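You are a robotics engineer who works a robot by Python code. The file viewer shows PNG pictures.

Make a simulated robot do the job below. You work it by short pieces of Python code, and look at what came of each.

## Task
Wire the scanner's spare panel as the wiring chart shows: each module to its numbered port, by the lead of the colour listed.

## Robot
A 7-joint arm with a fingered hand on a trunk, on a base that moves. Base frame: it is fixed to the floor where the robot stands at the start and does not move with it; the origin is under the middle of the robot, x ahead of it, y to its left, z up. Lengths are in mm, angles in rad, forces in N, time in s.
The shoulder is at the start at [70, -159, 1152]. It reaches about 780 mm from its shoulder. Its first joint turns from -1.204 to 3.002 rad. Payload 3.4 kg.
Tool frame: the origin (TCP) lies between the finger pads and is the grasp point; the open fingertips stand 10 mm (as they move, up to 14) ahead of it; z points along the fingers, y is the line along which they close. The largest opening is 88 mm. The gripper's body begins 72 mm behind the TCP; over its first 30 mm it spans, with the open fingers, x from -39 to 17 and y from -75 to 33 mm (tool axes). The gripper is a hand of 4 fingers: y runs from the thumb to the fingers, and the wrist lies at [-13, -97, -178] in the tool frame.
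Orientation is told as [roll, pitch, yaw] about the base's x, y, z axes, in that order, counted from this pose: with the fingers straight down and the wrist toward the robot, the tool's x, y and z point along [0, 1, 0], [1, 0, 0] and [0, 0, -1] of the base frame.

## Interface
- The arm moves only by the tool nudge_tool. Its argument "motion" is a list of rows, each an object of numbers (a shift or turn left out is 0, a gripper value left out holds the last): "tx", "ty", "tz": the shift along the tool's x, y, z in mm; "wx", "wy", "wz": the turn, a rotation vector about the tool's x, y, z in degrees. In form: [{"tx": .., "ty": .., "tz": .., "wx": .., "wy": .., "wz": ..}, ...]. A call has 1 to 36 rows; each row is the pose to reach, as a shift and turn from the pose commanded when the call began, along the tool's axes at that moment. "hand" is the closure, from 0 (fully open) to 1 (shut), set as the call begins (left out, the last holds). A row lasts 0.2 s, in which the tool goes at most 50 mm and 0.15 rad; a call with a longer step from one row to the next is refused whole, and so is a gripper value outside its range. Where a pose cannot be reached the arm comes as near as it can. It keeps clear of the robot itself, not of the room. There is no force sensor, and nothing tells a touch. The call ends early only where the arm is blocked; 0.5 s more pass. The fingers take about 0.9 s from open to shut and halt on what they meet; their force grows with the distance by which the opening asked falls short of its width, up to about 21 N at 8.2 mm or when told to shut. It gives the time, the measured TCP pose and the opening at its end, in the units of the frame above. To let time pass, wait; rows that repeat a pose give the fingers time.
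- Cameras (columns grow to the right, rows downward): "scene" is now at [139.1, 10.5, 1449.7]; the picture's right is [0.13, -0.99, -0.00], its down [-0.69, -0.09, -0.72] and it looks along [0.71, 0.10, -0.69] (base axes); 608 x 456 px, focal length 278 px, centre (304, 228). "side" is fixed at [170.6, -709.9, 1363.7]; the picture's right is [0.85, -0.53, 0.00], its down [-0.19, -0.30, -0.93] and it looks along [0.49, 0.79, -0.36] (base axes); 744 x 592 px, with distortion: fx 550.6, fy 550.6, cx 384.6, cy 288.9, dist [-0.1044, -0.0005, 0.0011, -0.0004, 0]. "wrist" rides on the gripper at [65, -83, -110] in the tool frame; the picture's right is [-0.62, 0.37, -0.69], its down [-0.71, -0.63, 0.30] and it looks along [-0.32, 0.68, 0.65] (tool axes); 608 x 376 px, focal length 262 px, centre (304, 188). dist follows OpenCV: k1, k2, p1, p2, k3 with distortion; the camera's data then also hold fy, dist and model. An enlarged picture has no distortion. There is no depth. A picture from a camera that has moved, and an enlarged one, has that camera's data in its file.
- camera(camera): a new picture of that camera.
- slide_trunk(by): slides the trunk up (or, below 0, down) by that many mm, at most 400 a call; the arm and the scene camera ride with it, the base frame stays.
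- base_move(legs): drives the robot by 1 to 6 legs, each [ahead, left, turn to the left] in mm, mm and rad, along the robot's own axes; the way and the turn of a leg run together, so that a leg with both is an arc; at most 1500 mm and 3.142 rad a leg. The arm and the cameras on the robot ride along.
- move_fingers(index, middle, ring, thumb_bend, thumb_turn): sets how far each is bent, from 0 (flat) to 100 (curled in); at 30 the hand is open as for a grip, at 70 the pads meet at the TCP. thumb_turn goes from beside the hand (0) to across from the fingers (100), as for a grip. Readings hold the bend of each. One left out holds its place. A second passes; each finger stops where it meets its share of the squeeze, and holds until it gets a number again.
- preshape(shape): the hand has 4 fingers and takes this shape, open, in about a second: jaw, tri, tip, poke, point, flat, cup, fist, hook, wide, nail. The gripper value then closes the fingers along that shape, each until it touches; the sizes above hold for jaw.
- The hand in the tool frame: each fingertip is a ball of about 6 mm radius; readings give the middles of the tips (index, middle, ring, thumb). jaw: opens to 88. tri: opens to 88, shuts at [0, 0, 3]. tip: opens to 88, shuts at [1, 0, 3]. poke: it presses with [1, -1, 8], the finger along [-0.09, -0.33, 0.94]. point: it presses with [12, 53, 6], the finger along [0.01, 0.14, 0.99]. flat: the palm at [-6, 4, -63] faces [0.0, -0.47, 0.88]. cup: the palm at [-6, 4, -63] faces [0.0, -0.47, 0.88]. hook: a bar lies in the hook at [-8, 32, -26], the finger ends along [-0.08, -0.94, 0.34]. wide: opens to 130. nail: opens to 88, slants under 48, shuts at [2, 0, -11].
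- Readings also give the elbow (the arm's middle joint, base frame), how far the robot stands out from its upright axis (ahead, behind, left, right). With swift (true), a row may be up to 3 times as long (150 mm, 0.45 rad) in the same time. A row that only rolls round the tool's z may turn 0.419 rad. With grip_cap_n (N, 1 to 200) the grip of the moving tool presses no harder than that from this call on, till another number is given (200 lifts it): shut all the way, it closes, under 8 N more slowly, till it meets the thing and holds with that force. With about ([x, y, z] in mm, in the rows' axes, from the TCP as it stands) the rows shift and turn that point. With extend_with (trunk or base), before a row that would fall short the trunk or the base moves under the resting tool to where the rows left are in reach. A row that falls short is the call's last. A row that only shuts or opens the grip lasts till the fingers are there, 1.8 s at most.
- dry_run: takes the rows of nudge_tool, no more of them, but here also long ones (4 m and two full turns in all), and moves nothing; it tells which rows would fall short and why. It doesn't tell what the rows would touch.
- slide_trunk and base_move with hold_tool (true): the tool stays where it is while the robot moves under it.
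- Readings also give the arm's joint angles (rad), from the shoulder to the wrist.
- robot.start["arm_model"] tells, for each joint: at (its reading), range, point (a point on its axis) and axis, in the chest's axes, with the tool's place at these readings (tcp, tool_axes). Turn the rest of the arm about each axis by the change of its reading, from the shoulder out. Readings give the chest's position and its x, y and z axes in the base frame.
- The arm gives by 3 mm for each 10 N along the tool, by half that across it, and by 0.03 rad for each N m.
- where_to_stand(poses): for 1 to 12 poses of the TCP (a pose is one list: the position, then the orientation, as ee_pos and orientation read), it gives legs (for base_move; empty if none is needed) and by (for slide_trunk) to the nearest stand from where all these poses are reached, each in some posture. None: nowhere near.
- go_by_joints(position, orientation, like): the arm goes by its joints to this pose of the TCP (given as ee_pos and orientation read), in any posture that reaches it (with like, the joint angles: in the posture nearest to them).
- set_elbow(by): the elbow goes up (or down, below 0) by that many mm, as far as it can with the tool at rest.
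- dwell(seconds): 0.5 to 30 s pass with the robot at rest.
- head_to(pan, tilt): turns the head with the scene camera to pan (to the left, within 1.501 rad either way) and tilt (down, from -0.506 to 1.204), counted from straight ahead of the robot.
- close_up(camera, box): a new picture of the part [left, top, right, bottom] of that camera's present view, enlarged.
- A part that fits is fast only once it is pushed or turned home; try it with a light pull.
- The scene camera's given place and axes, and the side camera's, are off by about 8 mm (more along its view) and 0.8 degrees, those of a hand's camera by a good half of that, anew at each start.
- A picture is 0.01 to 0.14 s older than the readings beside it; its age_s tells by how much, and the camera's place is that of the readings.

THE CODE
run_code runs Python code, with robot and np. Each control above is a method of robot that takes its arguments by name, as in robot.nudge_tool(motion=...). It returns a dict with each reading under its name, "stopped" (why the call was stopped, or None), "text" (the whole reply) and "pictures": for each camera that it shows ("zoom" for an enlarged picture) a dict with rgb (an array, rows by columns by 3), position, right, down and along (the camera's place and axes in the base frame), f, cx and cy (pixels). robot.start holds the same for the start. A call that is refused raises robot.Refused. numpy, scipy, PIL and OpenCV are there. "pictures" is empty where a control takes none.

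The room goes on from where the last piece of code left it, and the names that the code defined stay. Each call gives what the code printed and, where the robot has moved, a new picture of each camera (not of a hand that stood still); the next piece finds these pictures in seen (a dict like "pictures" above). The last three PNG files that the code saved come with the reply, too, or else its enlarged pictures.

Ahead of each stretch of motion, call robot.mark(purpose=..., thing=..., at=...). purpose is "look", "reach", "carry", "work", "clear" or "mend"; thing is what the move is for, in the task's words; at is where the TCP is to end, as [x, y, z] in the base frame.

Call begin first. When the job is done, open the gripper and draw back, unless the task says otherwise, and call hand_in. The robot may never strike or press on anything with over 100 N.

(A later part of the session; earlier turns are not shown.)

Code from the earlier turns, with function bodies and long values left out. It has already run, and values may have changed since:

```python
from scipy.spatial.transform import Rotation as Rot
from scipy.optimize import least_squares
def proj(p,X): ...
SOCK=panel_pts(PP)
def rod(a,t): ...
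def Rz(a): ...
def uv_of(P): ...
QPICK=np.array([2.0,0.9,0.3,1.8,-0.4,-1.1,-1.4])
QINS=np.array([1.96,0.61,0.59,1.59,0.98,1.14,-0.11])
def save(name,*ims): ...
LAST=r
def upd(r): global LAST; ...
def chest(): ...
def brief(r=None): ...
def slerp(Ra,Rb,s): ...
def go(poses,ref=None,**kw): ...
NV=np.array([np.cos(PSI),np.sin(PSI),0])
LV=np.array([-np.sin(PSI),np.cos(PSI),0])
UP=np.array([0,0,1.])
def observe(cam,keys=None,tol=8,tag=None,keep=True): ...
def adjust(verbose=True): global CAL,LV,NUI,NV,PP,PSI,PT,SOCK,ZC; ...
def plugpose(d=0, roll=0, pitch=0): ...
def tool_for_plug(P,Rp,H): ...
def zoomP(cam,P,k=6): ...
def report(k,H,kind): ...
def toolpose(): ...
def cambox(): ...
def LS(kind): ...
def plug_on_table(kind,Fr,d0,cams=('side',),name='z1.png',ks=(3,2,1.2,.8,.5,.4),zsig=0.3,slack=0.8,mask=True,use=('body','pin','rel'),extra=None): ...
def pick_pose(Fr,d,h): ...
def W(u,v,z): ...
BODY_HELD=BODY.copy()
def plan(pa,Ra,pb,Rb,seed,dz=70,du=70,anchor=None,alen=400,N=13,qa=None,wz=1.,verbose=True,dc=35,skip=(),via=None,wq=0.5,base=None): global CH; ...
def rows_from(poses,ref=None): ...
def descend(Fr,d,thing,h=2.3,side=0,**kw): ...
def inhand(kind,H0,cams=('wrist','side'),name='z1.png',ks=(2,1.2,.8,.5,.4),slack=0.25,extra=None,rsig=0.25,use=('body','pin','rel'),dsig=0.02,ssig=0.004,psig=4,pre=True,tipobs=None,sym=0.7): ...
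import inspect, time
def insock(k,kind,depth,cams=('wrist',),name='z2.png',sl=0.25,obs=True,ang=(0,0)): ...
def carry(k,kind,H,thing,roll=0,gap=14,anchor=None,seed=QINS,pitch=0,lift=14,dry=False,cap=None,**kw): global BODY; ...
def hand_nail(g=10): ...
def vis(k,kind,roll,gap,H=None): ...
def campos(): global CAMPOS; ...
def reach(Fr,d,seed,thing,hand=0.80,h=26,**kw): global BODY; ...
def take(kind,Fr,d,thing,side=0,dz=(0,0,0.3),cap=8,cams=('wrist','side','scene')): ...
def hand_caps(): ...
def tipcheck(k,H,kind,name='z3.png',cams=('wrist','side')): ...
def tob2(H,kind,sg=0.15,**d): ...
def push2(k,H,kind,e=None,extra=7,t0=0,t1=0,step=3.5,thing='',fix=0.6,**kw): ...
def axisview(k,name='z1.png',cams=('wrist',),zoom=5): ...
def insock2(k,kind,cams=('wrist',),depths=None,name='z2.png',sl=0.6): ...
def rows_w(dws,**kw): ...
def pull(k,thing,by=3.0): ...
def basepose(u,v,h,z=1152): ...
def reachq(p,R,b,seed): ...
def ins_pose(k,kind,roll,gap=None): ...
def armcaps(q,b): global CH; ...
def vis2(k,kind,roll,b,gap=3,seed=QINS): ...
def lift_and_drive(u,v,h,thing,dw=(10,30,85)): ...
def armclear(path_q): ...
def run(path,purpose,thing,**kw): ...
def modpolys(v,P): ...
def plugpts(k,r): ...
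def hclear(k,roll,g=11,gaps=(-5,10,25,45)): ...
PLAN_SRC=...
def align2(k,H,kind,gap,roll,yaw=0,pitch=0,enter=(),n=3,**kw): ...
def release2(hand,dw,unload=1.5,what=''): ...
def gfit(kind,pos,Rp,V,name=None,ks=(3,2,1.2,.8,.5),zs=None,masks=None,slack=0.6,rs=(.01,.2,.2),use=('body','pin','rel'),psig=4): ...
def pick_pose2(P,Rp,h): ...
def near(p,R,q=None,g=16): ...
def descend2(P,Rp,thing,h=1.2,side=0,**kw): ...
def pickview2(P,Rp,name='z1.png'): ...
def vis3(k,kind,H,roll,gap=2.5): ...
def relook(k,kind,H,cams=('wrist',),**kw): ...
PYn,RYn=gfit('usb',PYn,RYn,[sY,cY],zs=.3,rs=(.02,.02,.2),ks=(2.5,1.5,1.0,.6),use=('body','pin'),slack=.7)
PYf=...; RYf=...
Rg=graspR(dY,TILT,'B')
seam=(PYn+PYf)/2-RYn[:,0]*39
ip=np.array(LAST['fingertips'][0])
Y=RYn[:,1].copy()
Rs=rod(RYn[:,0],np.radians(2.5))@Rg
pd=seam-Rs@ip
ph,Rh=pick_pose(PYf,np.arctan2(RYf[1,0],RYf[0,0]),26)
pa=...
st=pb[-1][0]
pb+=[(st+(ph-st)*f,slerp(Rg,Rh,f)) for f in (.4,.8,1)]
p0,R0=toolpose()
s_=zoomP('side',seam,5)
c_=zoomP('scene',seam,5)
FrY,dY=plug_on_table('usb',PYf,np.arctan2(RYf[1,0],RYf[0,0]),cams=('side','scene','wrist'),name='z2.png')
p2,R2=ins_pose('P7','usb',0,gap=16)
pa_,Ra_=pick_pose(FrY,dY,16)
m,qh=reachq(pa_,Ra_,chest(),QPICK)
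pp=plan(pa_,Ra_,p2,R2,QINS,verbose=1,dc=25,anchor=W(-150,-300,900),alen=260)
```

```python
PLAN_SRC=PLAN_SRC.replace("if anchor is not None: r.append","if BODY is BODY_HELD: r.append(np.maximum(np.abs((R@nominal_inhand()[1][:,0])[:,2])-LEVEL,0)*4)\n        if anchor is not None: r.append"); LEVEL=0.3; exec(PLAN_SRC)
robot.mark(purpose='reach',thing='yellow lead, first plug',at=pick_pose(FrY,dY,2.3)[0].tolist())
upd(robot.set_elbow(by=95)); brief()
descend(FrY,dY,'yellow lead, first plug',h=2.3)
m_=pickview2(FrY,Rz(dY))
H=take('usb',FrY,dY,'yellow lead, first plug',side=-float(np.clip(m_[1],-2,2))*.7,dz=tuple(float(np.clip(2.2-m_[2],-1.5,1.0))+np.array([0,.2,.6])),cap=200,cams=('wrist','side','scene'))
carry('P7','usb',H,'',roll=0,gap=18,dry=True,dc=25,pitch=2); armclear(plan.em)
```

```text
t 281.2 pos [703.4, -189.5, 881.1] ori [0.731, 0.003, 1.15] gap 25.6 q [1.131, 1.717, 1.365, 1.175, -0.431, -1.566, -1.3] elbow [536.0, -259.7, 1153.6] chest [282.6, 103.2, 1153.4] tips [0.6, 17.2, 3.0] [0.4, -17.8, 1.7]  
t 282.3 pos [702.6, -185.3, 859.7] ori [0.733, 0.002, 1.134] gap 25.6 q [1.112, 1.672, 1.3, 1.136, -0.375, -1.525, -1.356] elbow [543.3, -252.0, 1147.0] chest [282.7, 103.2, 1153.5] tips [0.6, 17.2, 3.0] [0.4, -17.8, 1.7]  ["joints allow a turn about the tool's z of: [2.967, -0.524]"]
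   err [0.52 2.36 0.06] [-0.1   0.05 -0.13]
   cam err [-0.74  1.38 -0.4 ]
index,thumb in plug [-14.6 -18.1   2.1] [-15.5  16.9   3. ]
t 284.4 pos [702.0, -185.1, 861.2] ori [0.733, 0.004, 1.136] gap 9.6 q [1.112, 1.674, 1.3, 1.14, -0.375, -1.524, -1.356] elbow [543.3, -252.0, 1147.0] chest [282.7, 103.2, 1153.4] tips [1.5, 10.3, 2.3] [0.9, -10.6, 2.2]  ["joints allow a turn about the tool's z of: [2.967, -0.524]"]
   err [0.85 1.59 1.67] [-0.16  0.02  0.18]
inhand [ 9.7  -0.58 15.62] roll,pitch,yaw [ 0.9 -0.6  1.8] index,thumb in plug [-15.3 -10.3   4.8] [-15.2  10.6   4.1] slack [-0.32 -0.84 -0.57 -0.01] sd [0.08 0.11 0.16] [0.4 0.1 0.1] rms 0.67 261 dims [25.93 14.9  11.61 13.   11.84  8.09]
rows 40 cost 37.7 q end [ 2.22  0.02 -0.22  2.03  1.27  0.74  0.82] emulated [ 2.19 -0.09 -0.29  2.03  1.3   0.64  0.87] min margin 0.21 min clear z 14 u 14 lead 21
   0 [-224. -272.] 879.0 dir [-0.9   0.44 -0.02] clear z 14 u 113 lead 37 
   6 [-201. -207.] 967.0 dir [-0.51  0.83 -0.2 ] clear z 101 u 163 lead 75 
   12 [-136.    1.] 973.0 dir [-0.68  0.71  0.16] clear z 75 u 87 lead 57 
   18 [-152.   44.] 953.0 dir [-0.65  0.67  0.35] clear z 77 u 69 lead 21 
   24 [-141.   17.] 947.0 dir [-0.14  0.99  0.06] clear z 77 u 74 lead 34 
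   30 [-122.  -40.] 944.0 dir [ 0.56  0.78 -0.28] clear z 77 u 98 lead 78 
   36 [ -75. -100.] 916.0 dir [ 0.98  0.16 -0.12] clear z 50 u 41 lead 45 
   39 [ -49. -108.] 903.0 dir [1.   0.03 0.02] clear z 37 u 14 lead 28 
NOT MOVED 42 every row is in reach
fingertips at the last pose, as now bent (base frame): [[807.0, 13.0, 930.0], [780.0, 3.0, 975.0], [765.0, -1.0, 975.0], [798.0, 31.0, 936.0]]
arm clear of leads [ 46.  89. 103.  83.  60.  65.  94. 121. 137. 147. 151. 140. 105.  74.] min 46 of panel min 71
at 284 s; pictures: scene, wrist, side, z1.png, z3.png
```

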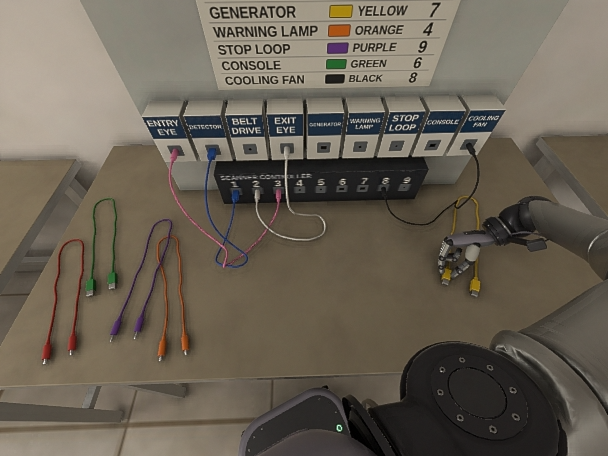

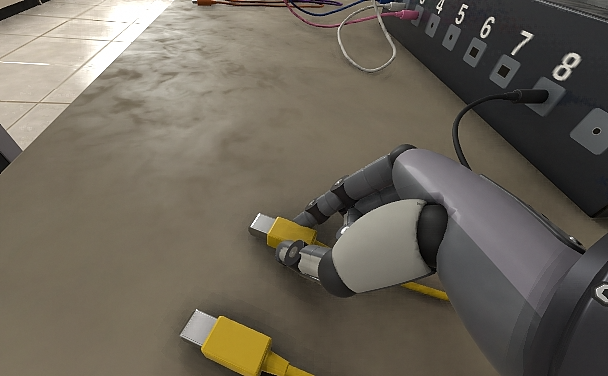

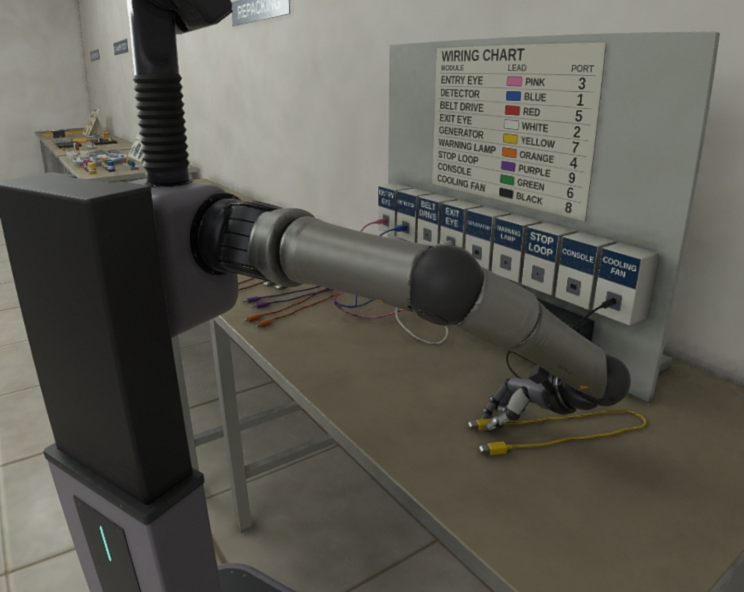

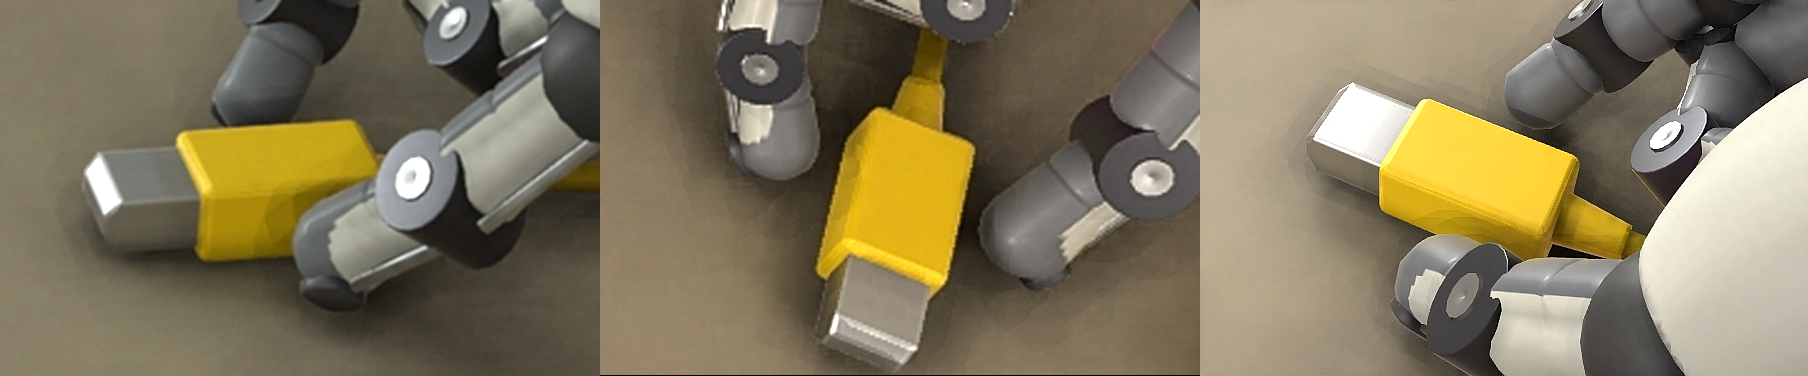

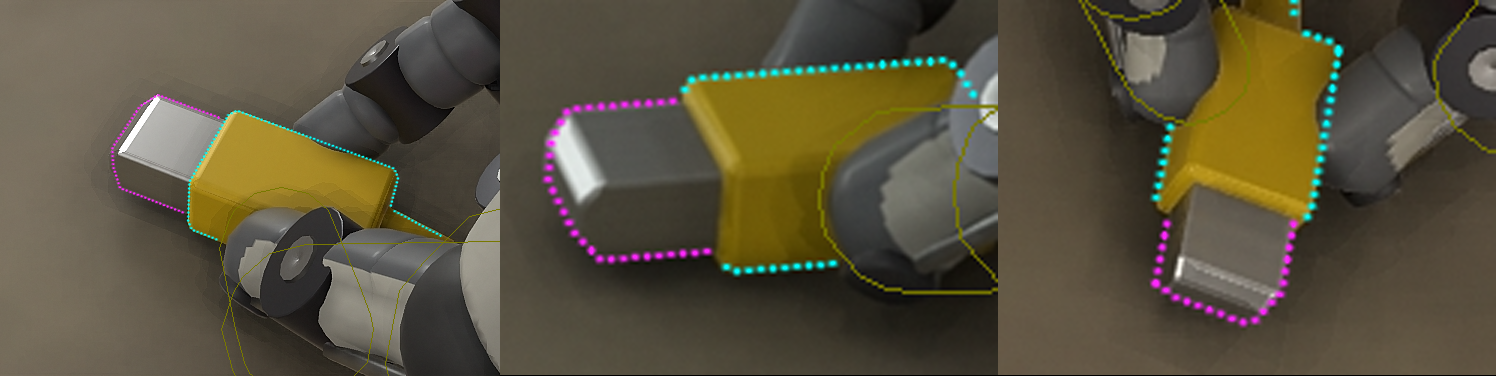

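```python
BODY=BODY_HELD; p0,R0=toolpose(); Rp=plugpose(0,0,-np.radians(2)); p2,R2=tool_for_plug(SOCK['P7']-NV*18-Rp[:,0]*LS('usb'),Rp,H)
res=[]
for seed,kw in [([1.5,0.9,0.9,2.0,0.6,1.3,0.3],dict(wq=0.3)),([1.3,1.0,1.2,2.0,0.3,1.4,0.2],dict(wq=3)),(QINS,dict(wq=0.3,bump=(-.3,-.4,0,0,0,0,0))),(QINS,dict(wq=0.3,bump=(0,-.5,-.5,0,.4,0,0)))]:
    SVMIN=0.12
    pth=plan(p0+UP*14,R0,p2,R2,seed,verbose=.1,dc=25,**kw); d=robot.dry_run(motion=rows_from(pth[:36],(p0,R0)))['text']
    print('    max v',max(uv_of(x)[1] for x,_ in pth).round(),'min u',min(uv_of(x)[0] for x,_ in pth).round(),d[:30]); res.append((pth,plan.em,plan.q)); print(plan.q[::40].round(2))
SVMIN=0.16
```

```text
rows 26 cost 13.0 q end [1.96 1.08 0.64 2.03 0.74 1.64 0.24] emulated [1.99 1.06 0.61 2.03 0.75 1.63 0.25] min margin 0.19 min clear z 14 u 14 lead 28
    max v -79.0 min u -223.0 every row is in reach
fingerti
[[ 1.13  1.71  1.33  1.16 -0.4  -1.55 -1.32]
 [ 1.32  2.15  1.25  1.68  0.02 -1.03 -1.28]
 [ 1.72  2.25  0.94  2.09  0.39 -0.23 -1.38]
 [ 2.12  2.1   0.75  2.28  0.55  0.7  -1.06]
 [ 2.26  1.6   0.65  2.32  0.76  1.45 -0.4 ]
 [ 1.96  1.08  0.64  2.03  0.74  1.64  0.24]]
rows 43 cost 90.7 q end [2.18 0.84 0.31 2.03 0.91 1.45 0.42] emulated [2.13 0.92 0.4  2.03 0.85 1.52 0.36] min margin 0.02 min clear z 14 u 14 lead 21
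    max v 109.0 min u -224.0 every row is in reach
fingerti
[[ 1.13  1.71  1.33  1.16 -0.4  -1.55 -1.32]
 [ 1.8   2.16  0.91  1.92  0.22 -0.88 -1.94]
 [ 2.33  1.47  0.26  1.89  0.54 -0.72 -2.03]
 [ 2.81  1.49 -0.28  2.12  0.73 -0.45 -1.64]
 [ 2.95  1.35 -0.05  2.31  1.26  0.79 -1.01]
 [ 2.18  0.84  0.31  2.03  0.91  1.45  0.42]]
rows 33 cost 52.0 q end [2.14 0.91 0.38 2.03 0.86 1.5  0.37] emulated [2.17 0.85 0.32 2.03 0.9  1.46 0.41] min margin 0.15 min clear z 18 u 14 lead 21
    max v 191.0 min u -228.0 every row is in reach
fingerti
[[ 1.13  1.71  1.33  1.16 -0.4  -1.55 -1.32]
 [ 1.3   1.86  1.41  1.89 -0.04 -1.13 -1.23]
 [ 1.33  1.38  1.34  2.09 -0.02 -0.25 -0.82]
 [ 1.99  1.12  0.72  2.2   0.4   0.28 -0.4 ]
 [ 2.38  1.03  0.52  2.36  1.04  1.19 -0.11]
 [ 2.14  0.91  0.38  2.03  0.86  1.5   0.37]]
rows 33 cost 51.4 q end [2.06 1.01 0.51 2.03 0.8  1.58 0.3 ] emulated [2.1  0.97 0.45 2.03 0.83 1.55 0.33] min margin 0.17 min clear z 18 u 14 lead 22
    max v 186.0 min u -230.0 every row is in reach
fingerti
[[ 1.13  1.71  1.33  1.16 -0.4  -1.55 -1.32]
 [ 1.32  1.9   1.35  1.92  0.02 -1.1  -1.31]
 [ 1.37  1.38  1.28  2.1   0.12 -0.23 -0.95]
 [ 1.97  1.16  0.77  2.22  0.6   0.36 -0.56]
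 [ 2.26  1.11  0.67  2.34  1.08  1.32 -0.2 ]
 [ 2.06  1.01  0.51  2.03  0.8   1.58  0.3 ]]
at 284 s; pictures: scene, wrist, side
```

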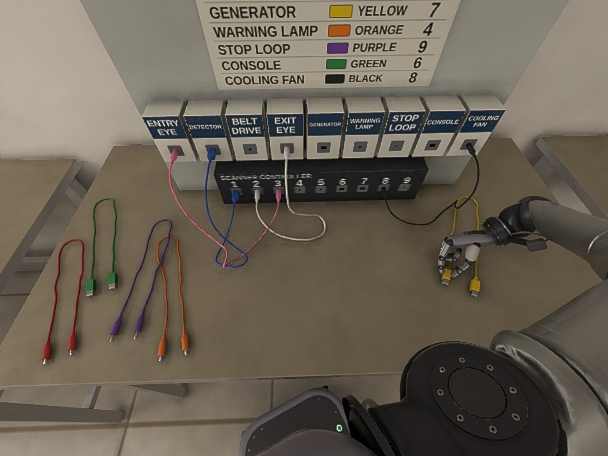

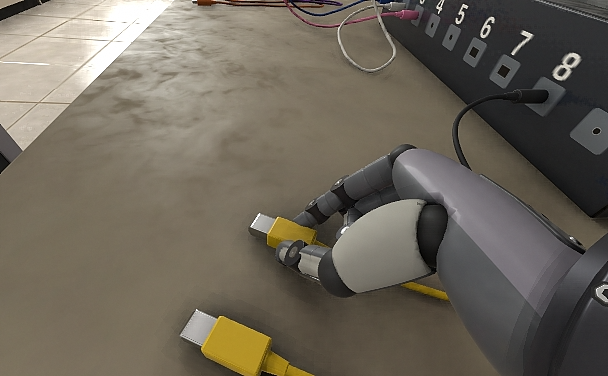

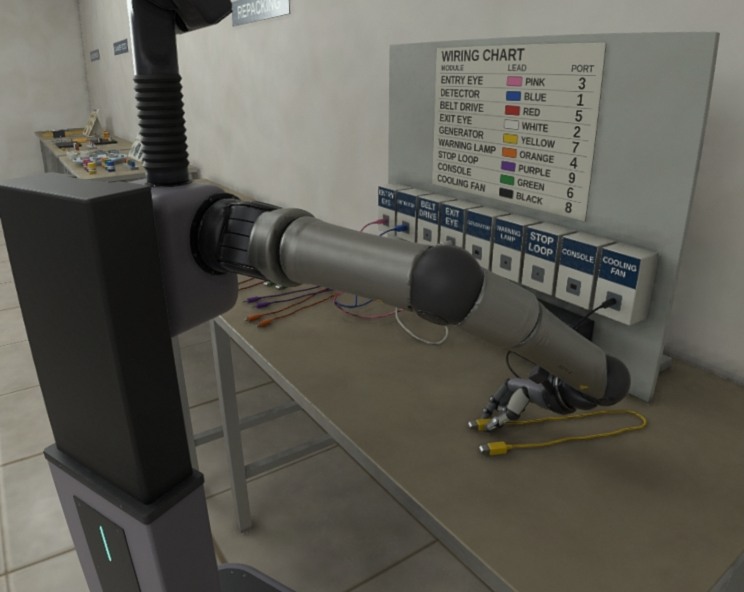

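```python
pth,em,qq=res[0]; armclear(em)
Ps=[armcaps(q,chest()) for q in em]; print([tuple(int(x) for x in np.r_[uv_of(P[3]),P[3][2]]) for P in Ps[::3]]); zmin=min(min(P[3][2],P[5][2]) for P in Ps); print(zmin)
print([tuple(int(x) for x in np.r_[uv_of(p),p[2]]) for p,_ in pth[::3]])
if zmin>930:
    run([(p0+UP*4,R0),(p0+UP*14,R0)]+pth,'carry','yellow lead, plug to port 7')
    g=observe('wrist',tol=5)
    if g: adjust(False)
    H=inhand('usb',H,cams=('wrist',),ks=(3,2,1.2,.8,.5,.4)); report('P7',H,'usb'); tipcheck('P7',H,'usb',cams=('wrist','side','scene'))
```

```text
arm clear of leads [ 46.  85.  93.  87. 100. 114. 148. 129.  80.] min 46 of panel min 100
[(-399, -334, 1154), (-464, -349, 1178), (-517, -350, 1175), (-542, -347, 1137), (-530, -340, 1081), (-477, -338, 1069), (-402, -331, 1106), (-323, -291, 1176), (-270, -233, 1193)]
993.4341306558518
[(-223, -271, 879), (-213, -259, 933), (-187, -225, 955), (-148, -176, 948), (-110, -123, 933), (-94, -89, 926), (-98, -78, 925), (-99, -91, 925), (-54, -107, 905)]
t 291.2 pos [866.3, -10.5, 905.4] ori [0.757, -0.015, -1.54] gap 10.0 q [2.023, 1.033, 0.564, 2.028, 0.775, 1.607, 0.279] elbow [659.2, -140.2, 1197.5] chest [282.2, 103.9, 1154.2] tips [1.5, 10.3, 2.3] [0.9, -10.6, 2.2]  ["joints allow a turn about the tool's z of: [3.316, -4.887]"]
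   err [-0.03  2.49  2.11] [ 0.03  0.   -0.05]
wrist291.2 saw ['P6', 'P7', 'P9']
inhand [10.82 -1.49 14.04] roll,pitch,yaw [ 6.4 -6.8  2.6] index,thumb in plug [-14.8 -10.7   5.5] [-14.6  10.1   2.9] slack [] sd [0.24 0.33 0.49] [2.6 0.5 0.5] rms 0.48 110 dims [25.79 14.81 11.54 12.94 11.77  8.05]
tip from socket (in,left,up) [-19.42   0.97   4.32] face [-32.21   0.86   2.43] yaw left 0.5 pitch up 8.4 roll 5.2
at 291 s; pictures: scene, wrist, side, z1.png, z3.png
```

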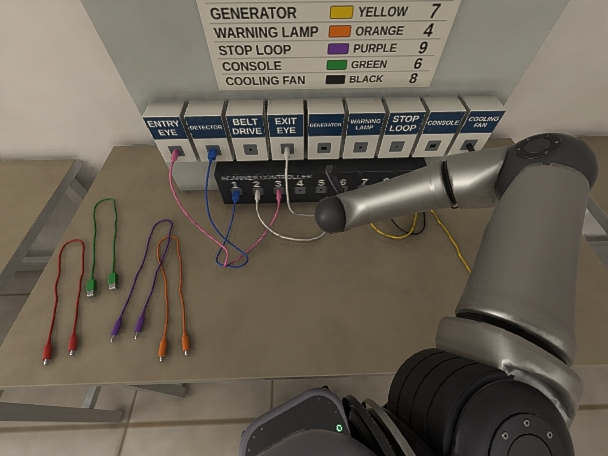

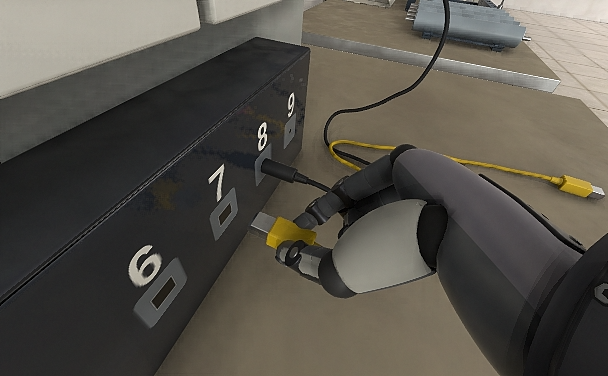

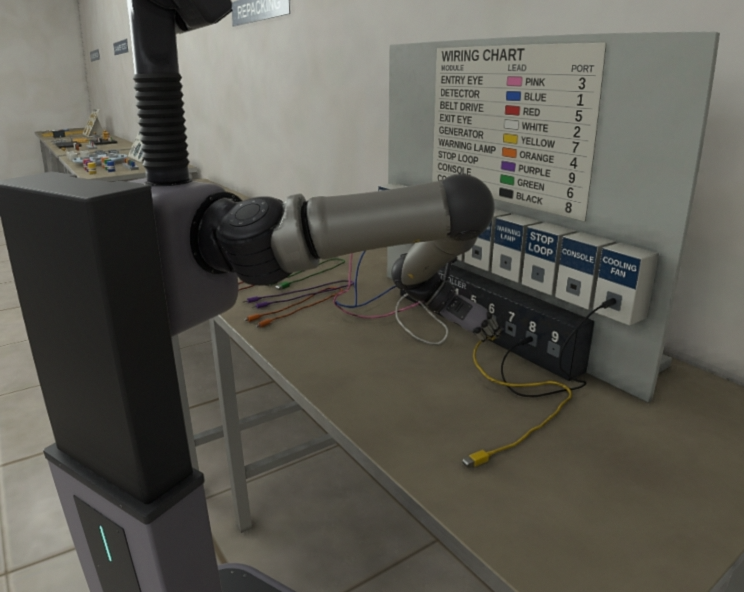

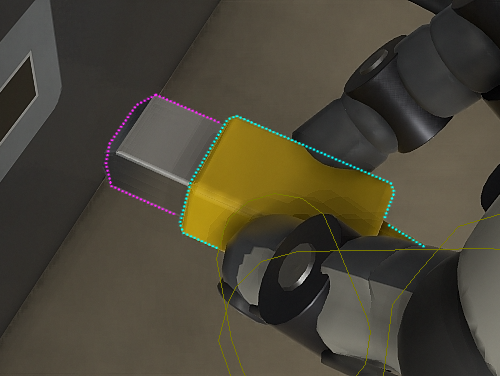

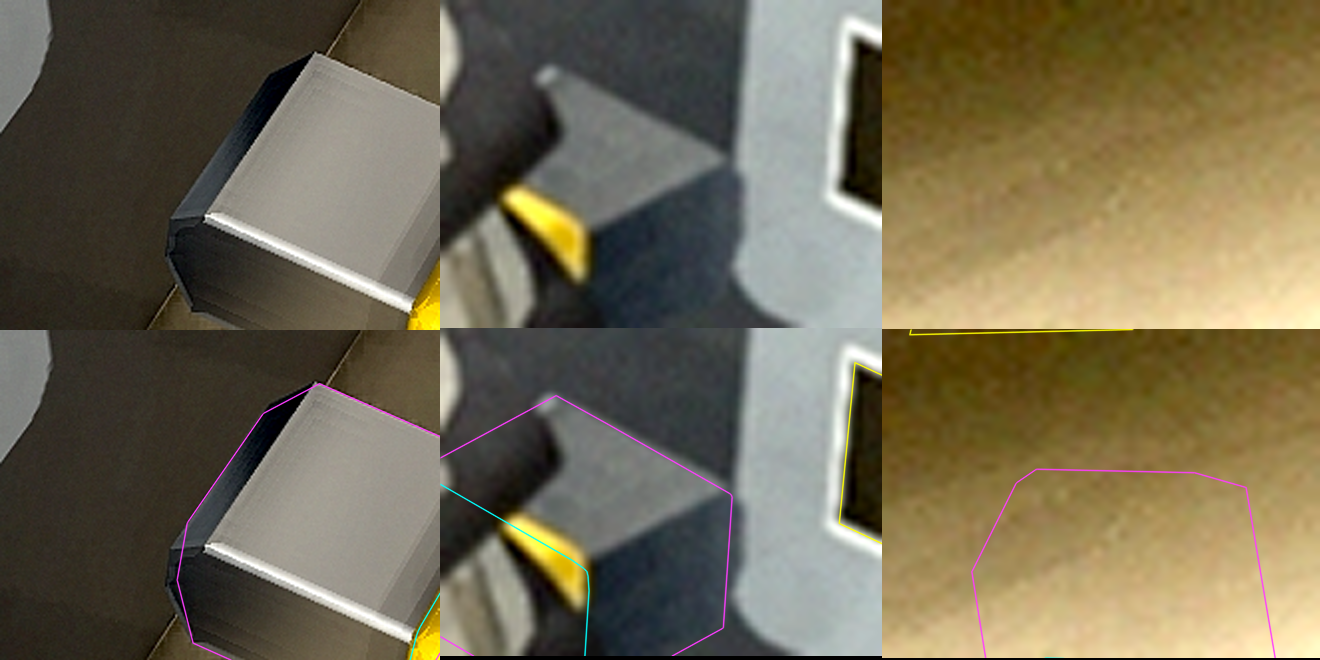

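```python
H=inhand('usb',H,cams=('wrist','side'),pre=False,ks=(1.0,.7,.5,.4),slack=0.15,rsig=0.06); report('P7',H,'usb')
# corners of the shell's top face, picked in the wrist and side close-ups
def corner_fit(H,obs,kind='usb'):
    p,R=toolpose()
    def rs(x):
        a=H[0]+x[:3]; b=H[1]@Rot.from_rotvec(x[3:]).as_matrix(); r=[x[:3]/1.0,x[3:]/.06]
        for v,X,uv in obs: Pw=p+R@(a+b@np.array(X)); r.append((proj(v,Pw)-uv)*((Pw-v['position'])@v['along'])/v['f']/.12)
        return np.concatenate(r)
    s=least_squares(rs,np.zeros(6)); print('corner fit',s.x[:3].round(2),np.degrees(s.x[3:]).round(1),'res',(s.fun[6:]*.12).round(2)); return H[0]+s.x[:3],H[1]@Rot.from_rotvec(s.x[3:]).as_matrix()
tipcheck('P7',H,'usb',cams=('wrist','side'))
```

```text
inhand [10.72 -1.43 14.13] roll,pitch,yaw [ 3.5 -5.8  1.5] index,thumb in plug [-14.7 -11.1   4.8] [-14.8   9.7   3.2] slack [ 0.3 -0.2] sd [0.07 0.09 0.12] [1.3 0.2 0.2] rms 0.58 134 dims [25.81 14.82 11.55 12.97 11.79  8.06]
tip from socket (in,left,up) [-19.39   0.71   3.93] face [-32.22   0.8    2.31] yaw left -0.4 pitch up 7.2 roll 2.4
at 291 s; pictures: z1.png, z3.png
```

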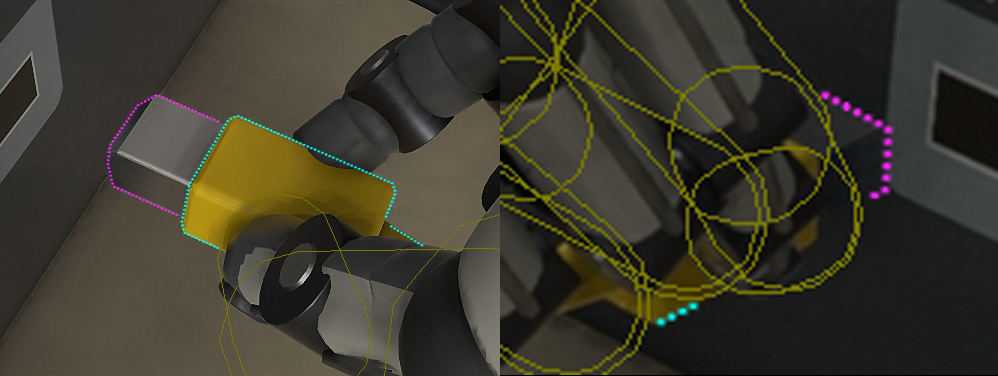

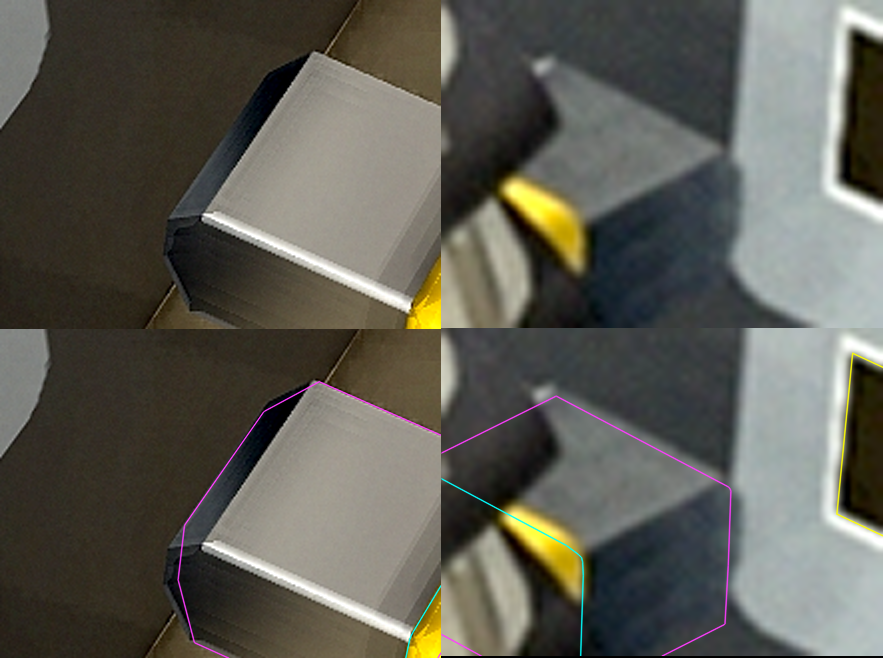

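```python
robot.mark(purpose='carry',thing='yellow lead, plug to port 7',at=(toolpose()[0]+NV*17).tolist())
align2('P7',H,'usb',gap=2.5,roll=0,yaw=0,pitch=0.5)
H=relook('P7','usb',H,cams=('wrist',),rsig=0.02,psig=0.6)
print(near(*toolpose()))
```

```text
t 292.2 pos [883.6, -10.9, 903.8] ori [0.647, -0.056, -1.525] gap 10.0 q [2.025, 0.988, 0.586, 1.913, 0.892, 1.56, 0.115] elbow [661.2, -128.3, 1207.2] chest [282.3, 103.9, 1154.2] tips [1.5, 10.3, 2.3] [0.9, -10.6, 2.2]  ["joints allow a turn about the tool's z of: [3.491, -5.585]"]
   err [ 1.05  1.86 -0.12] [ 0.37 -0.27  0.42]
wrist292.2 saw ['P6', 'P9']
inhand [10.74 -1.33 14.16] roll,pitch,yaw [ 3.4 -6.8  2. ] index,thumb in plug [-14.7 -10.9   5. ] [-14.6  10.    3.5] slack [] sd [0.16 0.23 0.34] [1.  0.4 0.3] rms 0.59 109 dims [25.77 14.8  11.53 12.94 11.76  8.04]
tip from socket (in,left,up) [-2.18  0.02 -0.05] face [-15.1   -0.14  -0.42] yaw left 0.7 pitch up 1.7 roll 0.2
{'black': (27, (0, 17, 3, 7)), 'plugs': (24, (0, 17, 3, 7)), 'arm': 60}
at 292 s; pictures: scene, wrist, side, z1.png, z3.png
```

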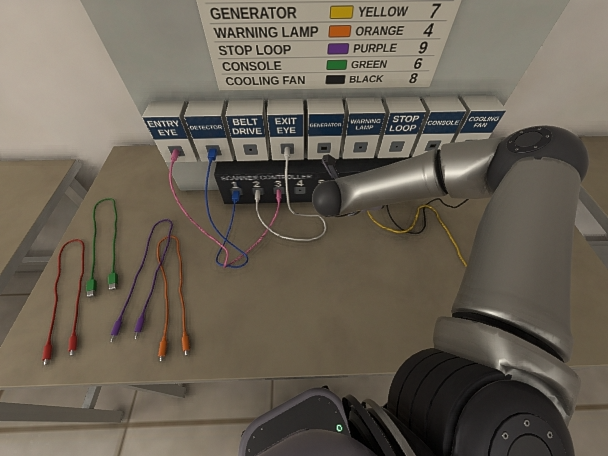

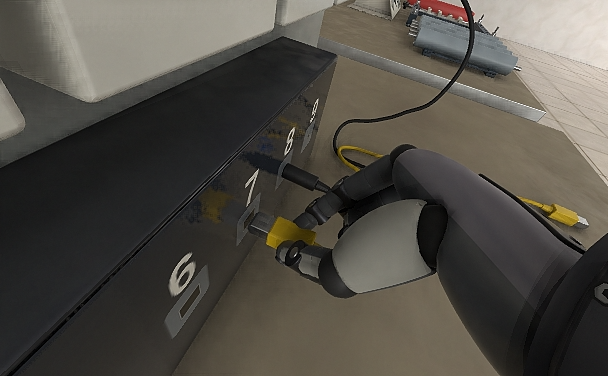

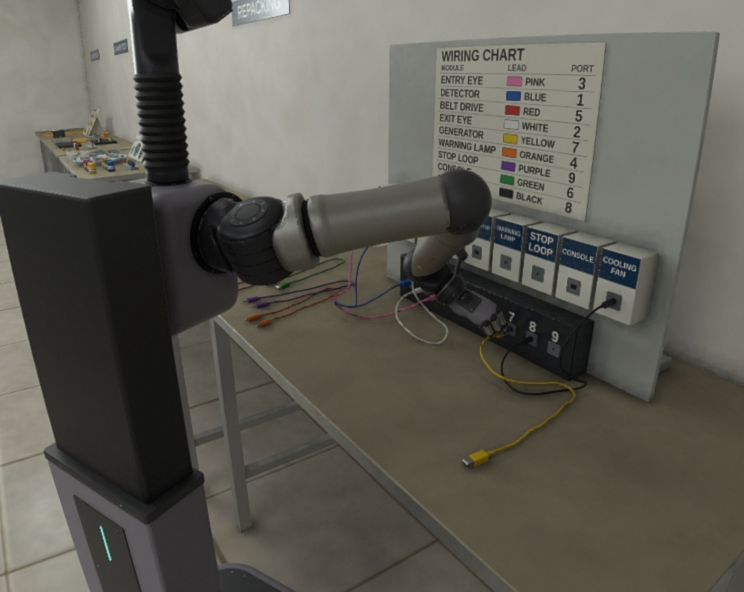

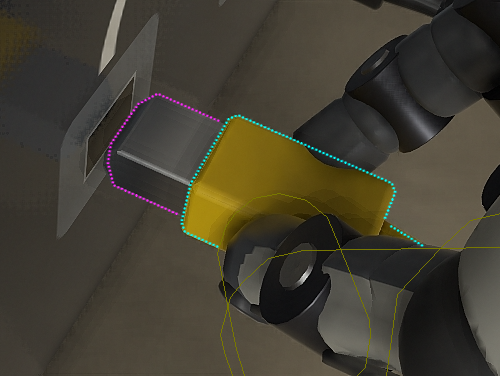

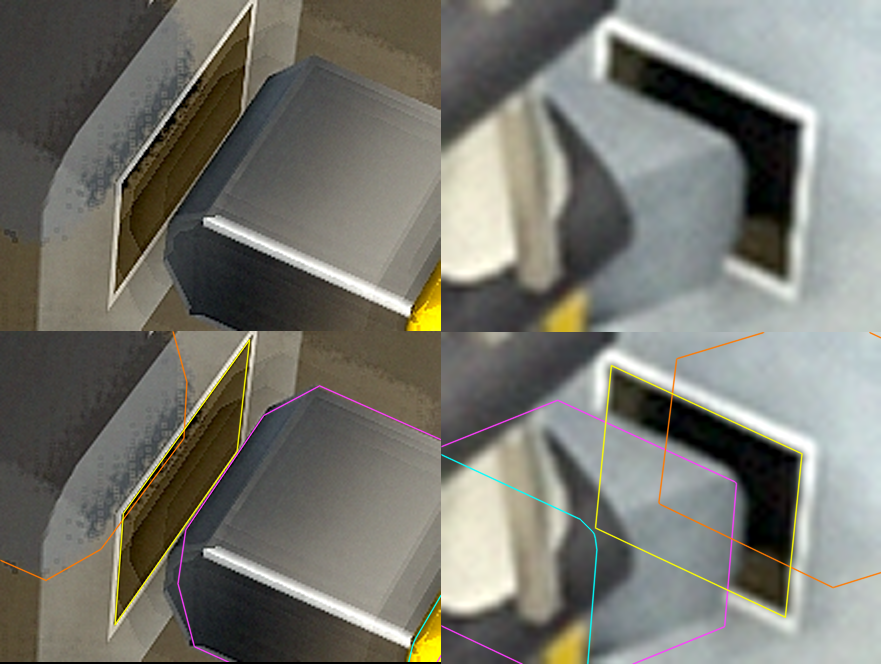

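```python
src=inspect.getsource(push2).replace("fix=0.6,**kw","fix=0.6,bias=(0,0),**kw").replace("path.append((org+NV*x-dd*arm-R@Q,R))","fb=np.clip((x-depth*.5)/(depth*.5+extra*.6),0,1); path.append((org+NV*x-dd*arm-R@Q+fb*(LV*bias[0]+UP*bias[1]),R))")
exec(src)
push2('P7',H,'usb',e=[-2.2,0.1,0.3],extra=10.5,t0=-0.8,t1=-0.8,bias=(0,-0.8),thing='yellow lead, plug into port 7',grip_cap_n=200)
axisview('P7',name='z1.png')
Hs=insock('P7','usb',12.5,obs=False,sl=0.7,name='z2.png')
```

```text
t 294.6 pos [899.9, -11.3, 905.1] ori [0.622, -0.055, -1.537] gap 10.3 q [2.0, 0.949, 0.607, 1.806, 0.946, 1.513, 0.047] elbow [669.2, -115.5, 1207.3] chest [277.2, 104.3, 1154.6] tips [-0.4, 9.8, 2.4] [-3.9, -10.5, 1.4]  ["joints allow a turn about the tool's z of: [3.491, -5.76]"]
   lag (in,left,up) [10.14  1.47 -2.23] camera u -5.4
insock P7 depth 12.29 gap 0.64 pitch up,yaw left [ 2.6 -0.3] slack [ 0.71 -1.42] rms 0.74 67 index,thumb in plug [-14.9 -12.1   5.6] [-17.9   8.2   3.4]
at 295 s; pictures: scene, wrist, side, z1.png, z2.png
```

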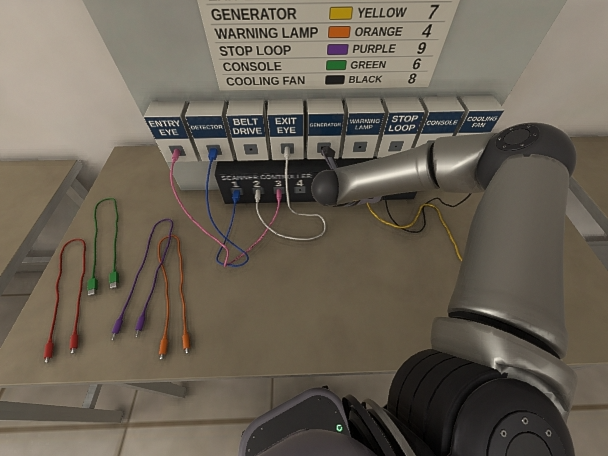

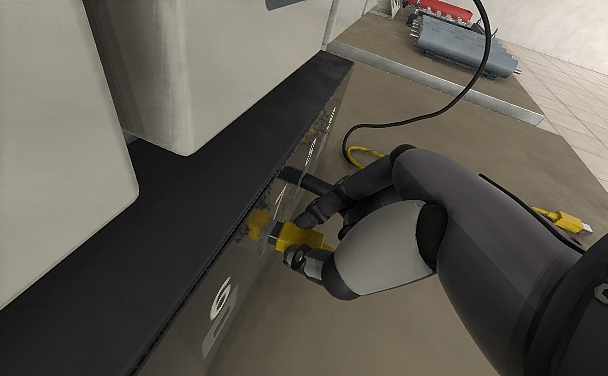

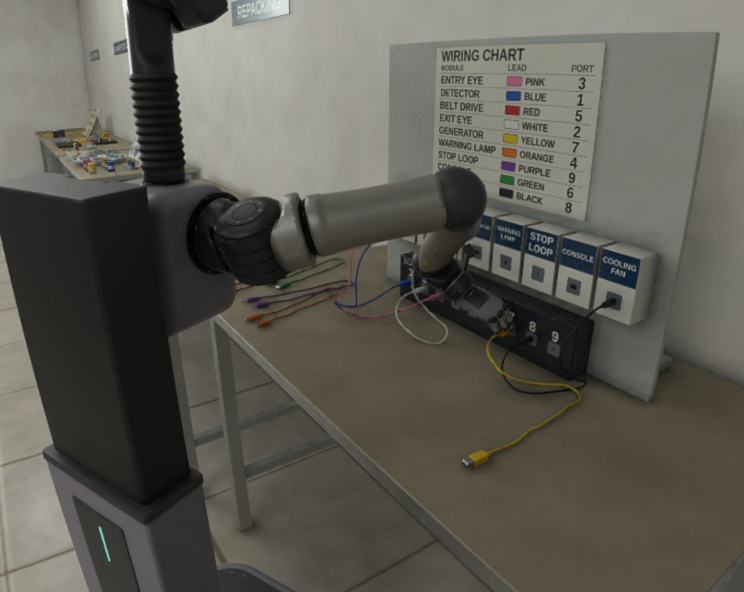

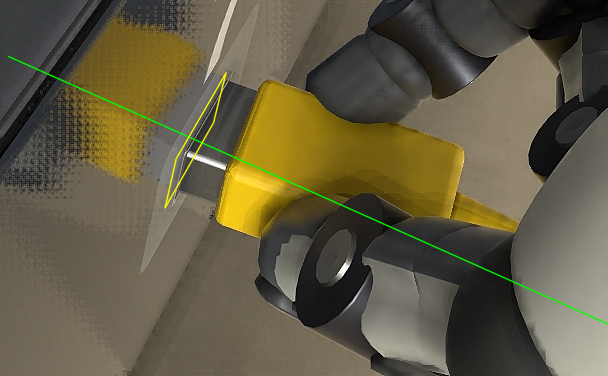

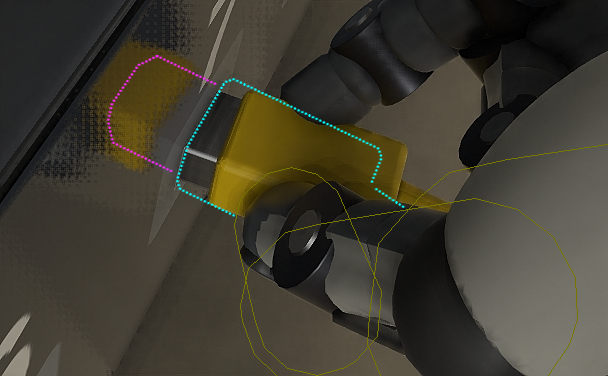

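```python
import inspect
H=insock('P7','usb',8.8,obs=False,sl=0.7)
axisview('P7')
print(push2.lag, LS('usb'))
```

```text
insock P7 depth 7.85 gap 5.08 pitch up,yaw left [-0.1  5.6] slack [ 0.19 -0.5 ] rms 0.55 58 index,thumb in plug [-11.9 -10.2   4.8] [-12.7  10.2   2.4]
[10.143  1.47  -2.229] 12.93102610542464
at 295 s; pictures: z2.png, z1.png
```

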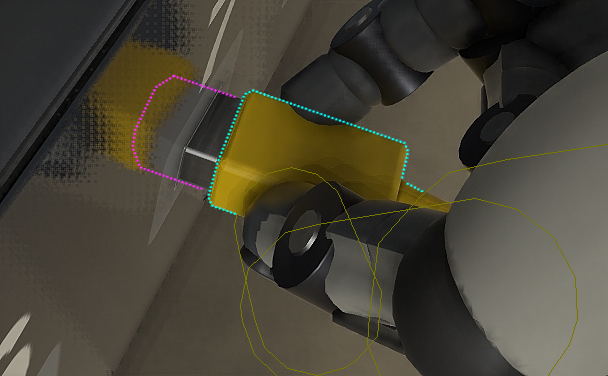

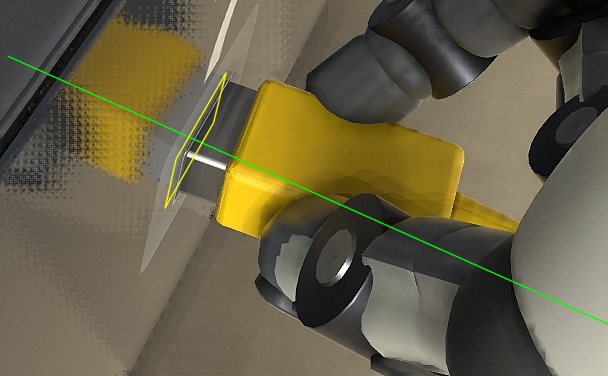

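```python
robot.mark(purpose='work',thing='yellow lead plug into port 7',at=(toolpose()[0]+NV*4).tolist())
rows_w([[0.3,1.0,-0.6],[1.5,1.5,-1.0],[3.0,1.6,-1.0]],grip_cap_n=200)
axisview('P7')
```

```text
t 295.7 pos [903.0, -11.1, 905.3] ori [0.621, -0.052, -1.541] gap 10.3 q [1.993, 0.939, 0.611, 1.791, 0.953, 1.508, 0.044] elbow [672.4, -115.5, 1208.7] chest [276.8, 104.0, 1154.6] tips [0.1, 10.9, 3.2] [-6.3, -8.1, 0.1]  ["joints allow a turn about the tool's z of: [3.491, -5.76]"]
went [ 2.09  1.52 -1.26] lag [11.   1.5 -2. ] camera u -3.1
at 296 s; pictures: scene, wrist, side, z1.png
```

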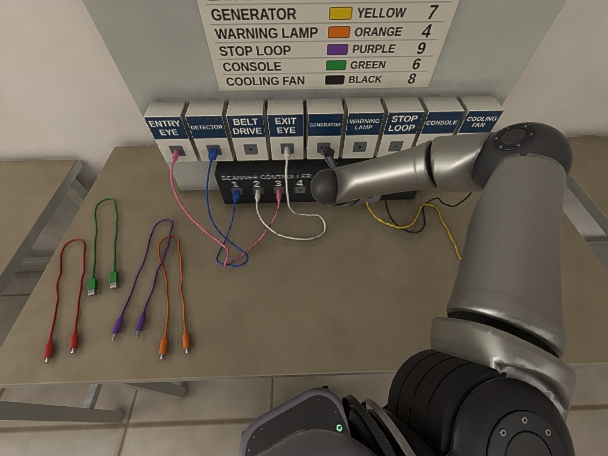

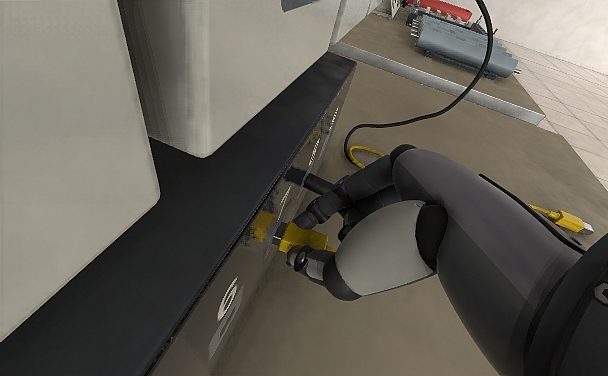

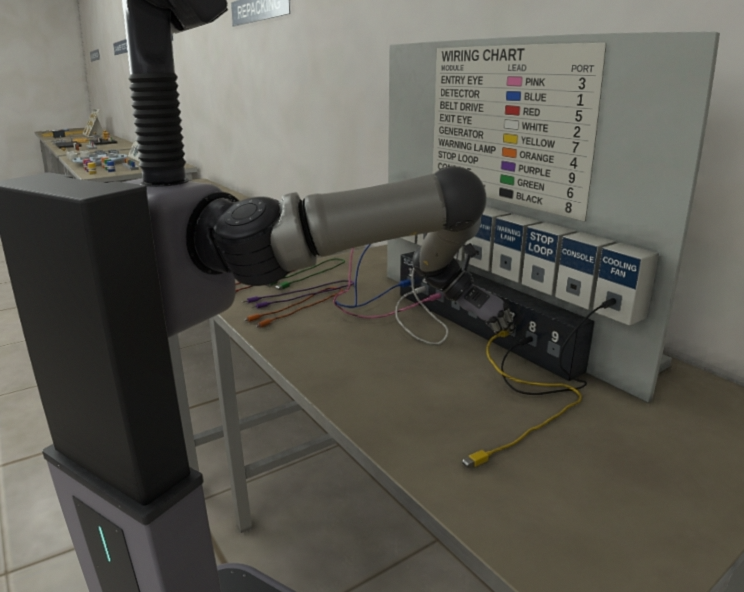

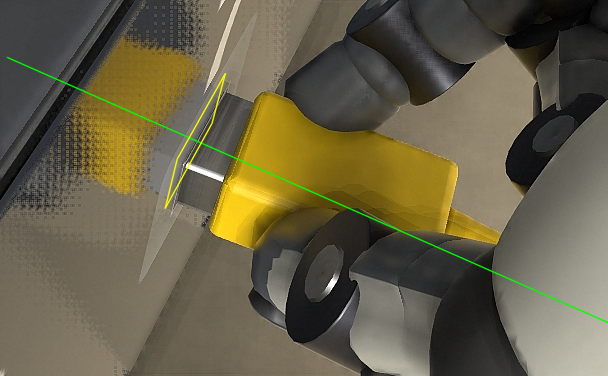

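```python
H=insock('P7','usb',8.5,obs=True,sl=0.7)
print(LAST.keys()); print({k:LAST[k] for k in LAST if k not in ('pictures','text')})
v=zoomP('side',SOCK['P7']-NV*14,6); save('z1.png',np.clip(v['rgb']*1.6,0,255).astype(np.uint8))
```

```text
wrist295.7 saw []
insock P7 depth 7.91 gap 5.02 pitch up,yaw left [2.3 5.7] slack [-0.25  0.66] rms 0.63 58 index,thumb in plug [ -8.9 -10.1   3.9] [-13.4   9.5   1.8]
dict_keys(['stopped', 'text', 't', 'ee_pos', 'orientation', 'finger_gap', 'shape', 'bend', 'fingertips', 'joint angles', 'elbow', "joints allow a turn about the tool's z of", 'trunk travel left (down, up)', 'robot x, y, heading', 'stands out', 'chest position', 'chest axes', 'head pan, tilt', 'pictures'])
{'stopped': None, 't': 295.7, 'ee_pos': [903.0, -11.1, 905.3], 'orientation': [0.621, -0.052, -1.541], 'finger_gap': 10.3, 'shape': 'tip', 'bend': [65.0, 100.0, 100.0, 64.0, 100.0], 'fingertips': [[0.1, 10.9, 3.2], [-7.1, -2.4, -48.8], [-21.6, -2.6, -55.0], [-6.3, -8.1, 0.1]], 'joint angles': [1.993, 0.939, 0.611, 1.791, 0.953, 1.508, 0.044], 'elbow': [672.4, -115.5, 1208.7], "joints allow a turn about the tool's z of": [3.491, -5.76], 'trunk travel left (down, up)': [-776.0, 64.0], 'robot x, y, heading': [281.4, 107.1, 0.485], 'stands out': [545.0, 259.0, 264.0, 451.0], 'chest position': [276.8, 104.0, 1154.6], 'chest axes': [[0.8864, 0.463, 0.004], [-0.463, 0.8864, -0.0002], [-0.0037, -0.0017, 1.0]], 'head pan, tilt': [-0.45, 0.951]}
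at 296 s; pictures: z2.png, z1.png
```

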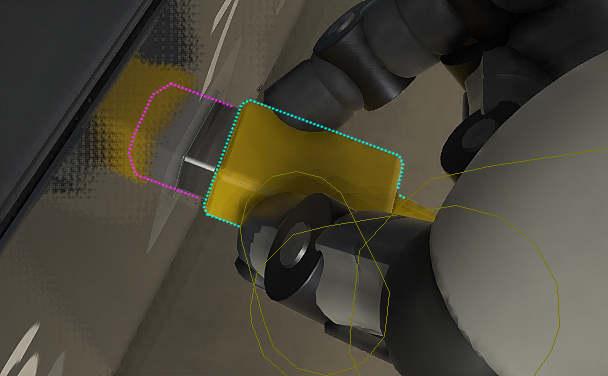

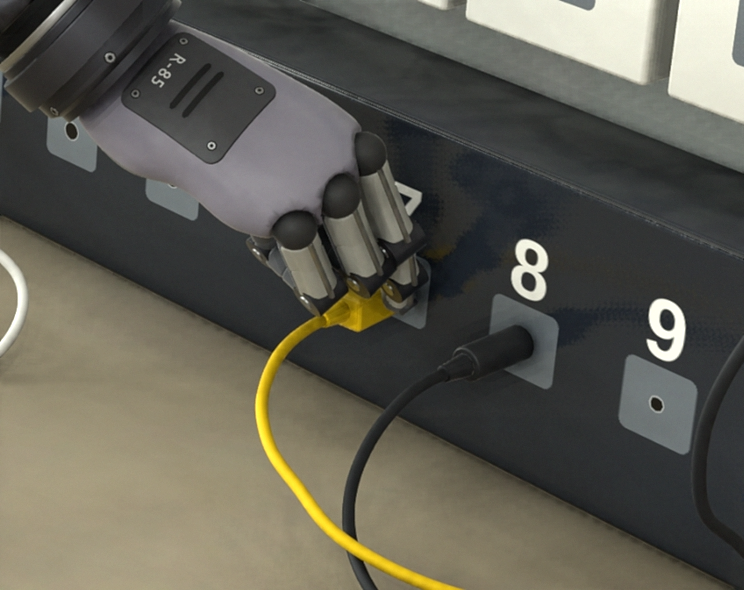

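```python
def rows_l(dws,leans,**kw):
    p0,R0=toolpose(); B=plugpose(); rows=[]
    for dw,a in zip(dws,leans):
        s_=R0.T@B@np.array(dw,float); w_=R0.T@LV*(-a)
        rows.append(dict(tx=float(s_[0]),ty=float(s_[1]),tz=float(s_[2]),wx=float(w_[0]),wy=float(w_[1]),wz=float(w_[2])))
    upd(robot.nudge_tool(motion=rows,**kw)); brief(); w=B.T@(toolpose()[0]-p0); push2.lag=push2.lag+np.array(dws[-1])-w; print('went',w.round(2),'lag',push2.lag.round(1),'camera u',max(uv_of(x)[0] for x in cambox()).round(1))
robot.mark(purpose='work',thing='yellow lead plug into port 7',at=(toolpose()[0]+NV*4).tolist())
rows_l([[0.6,1.0,-0.2],[1.8,1.6,-0.4],[3.0,1.8,-0.4]],[0.4,0.8,1.2],grip_cap_n=200)
axisview('P7')
```

```text
t 296.8 pos [904.0, -9.1, 904.0] ori [0.641, -0.059, -1.54] gap 10.3 q [1.983, 0.927, 0.611, 1.782, 0.941, 1.508, 0.063] elbow [667.9, -113.9, 1206.7] chest [277.3, 103.0, 1154.7] tips [0.1, 11.9, 2.9] [-6.6, -7.5, 0.1]  ["joints allow a turn about the tool's z of: [3.491, -5.76]"]
went [3.24 1.53 0.92] lag [10.8  1.8 -3.3] camera u -2.7
at 297 s; pictures: scene, wrist, side, z1.png
```

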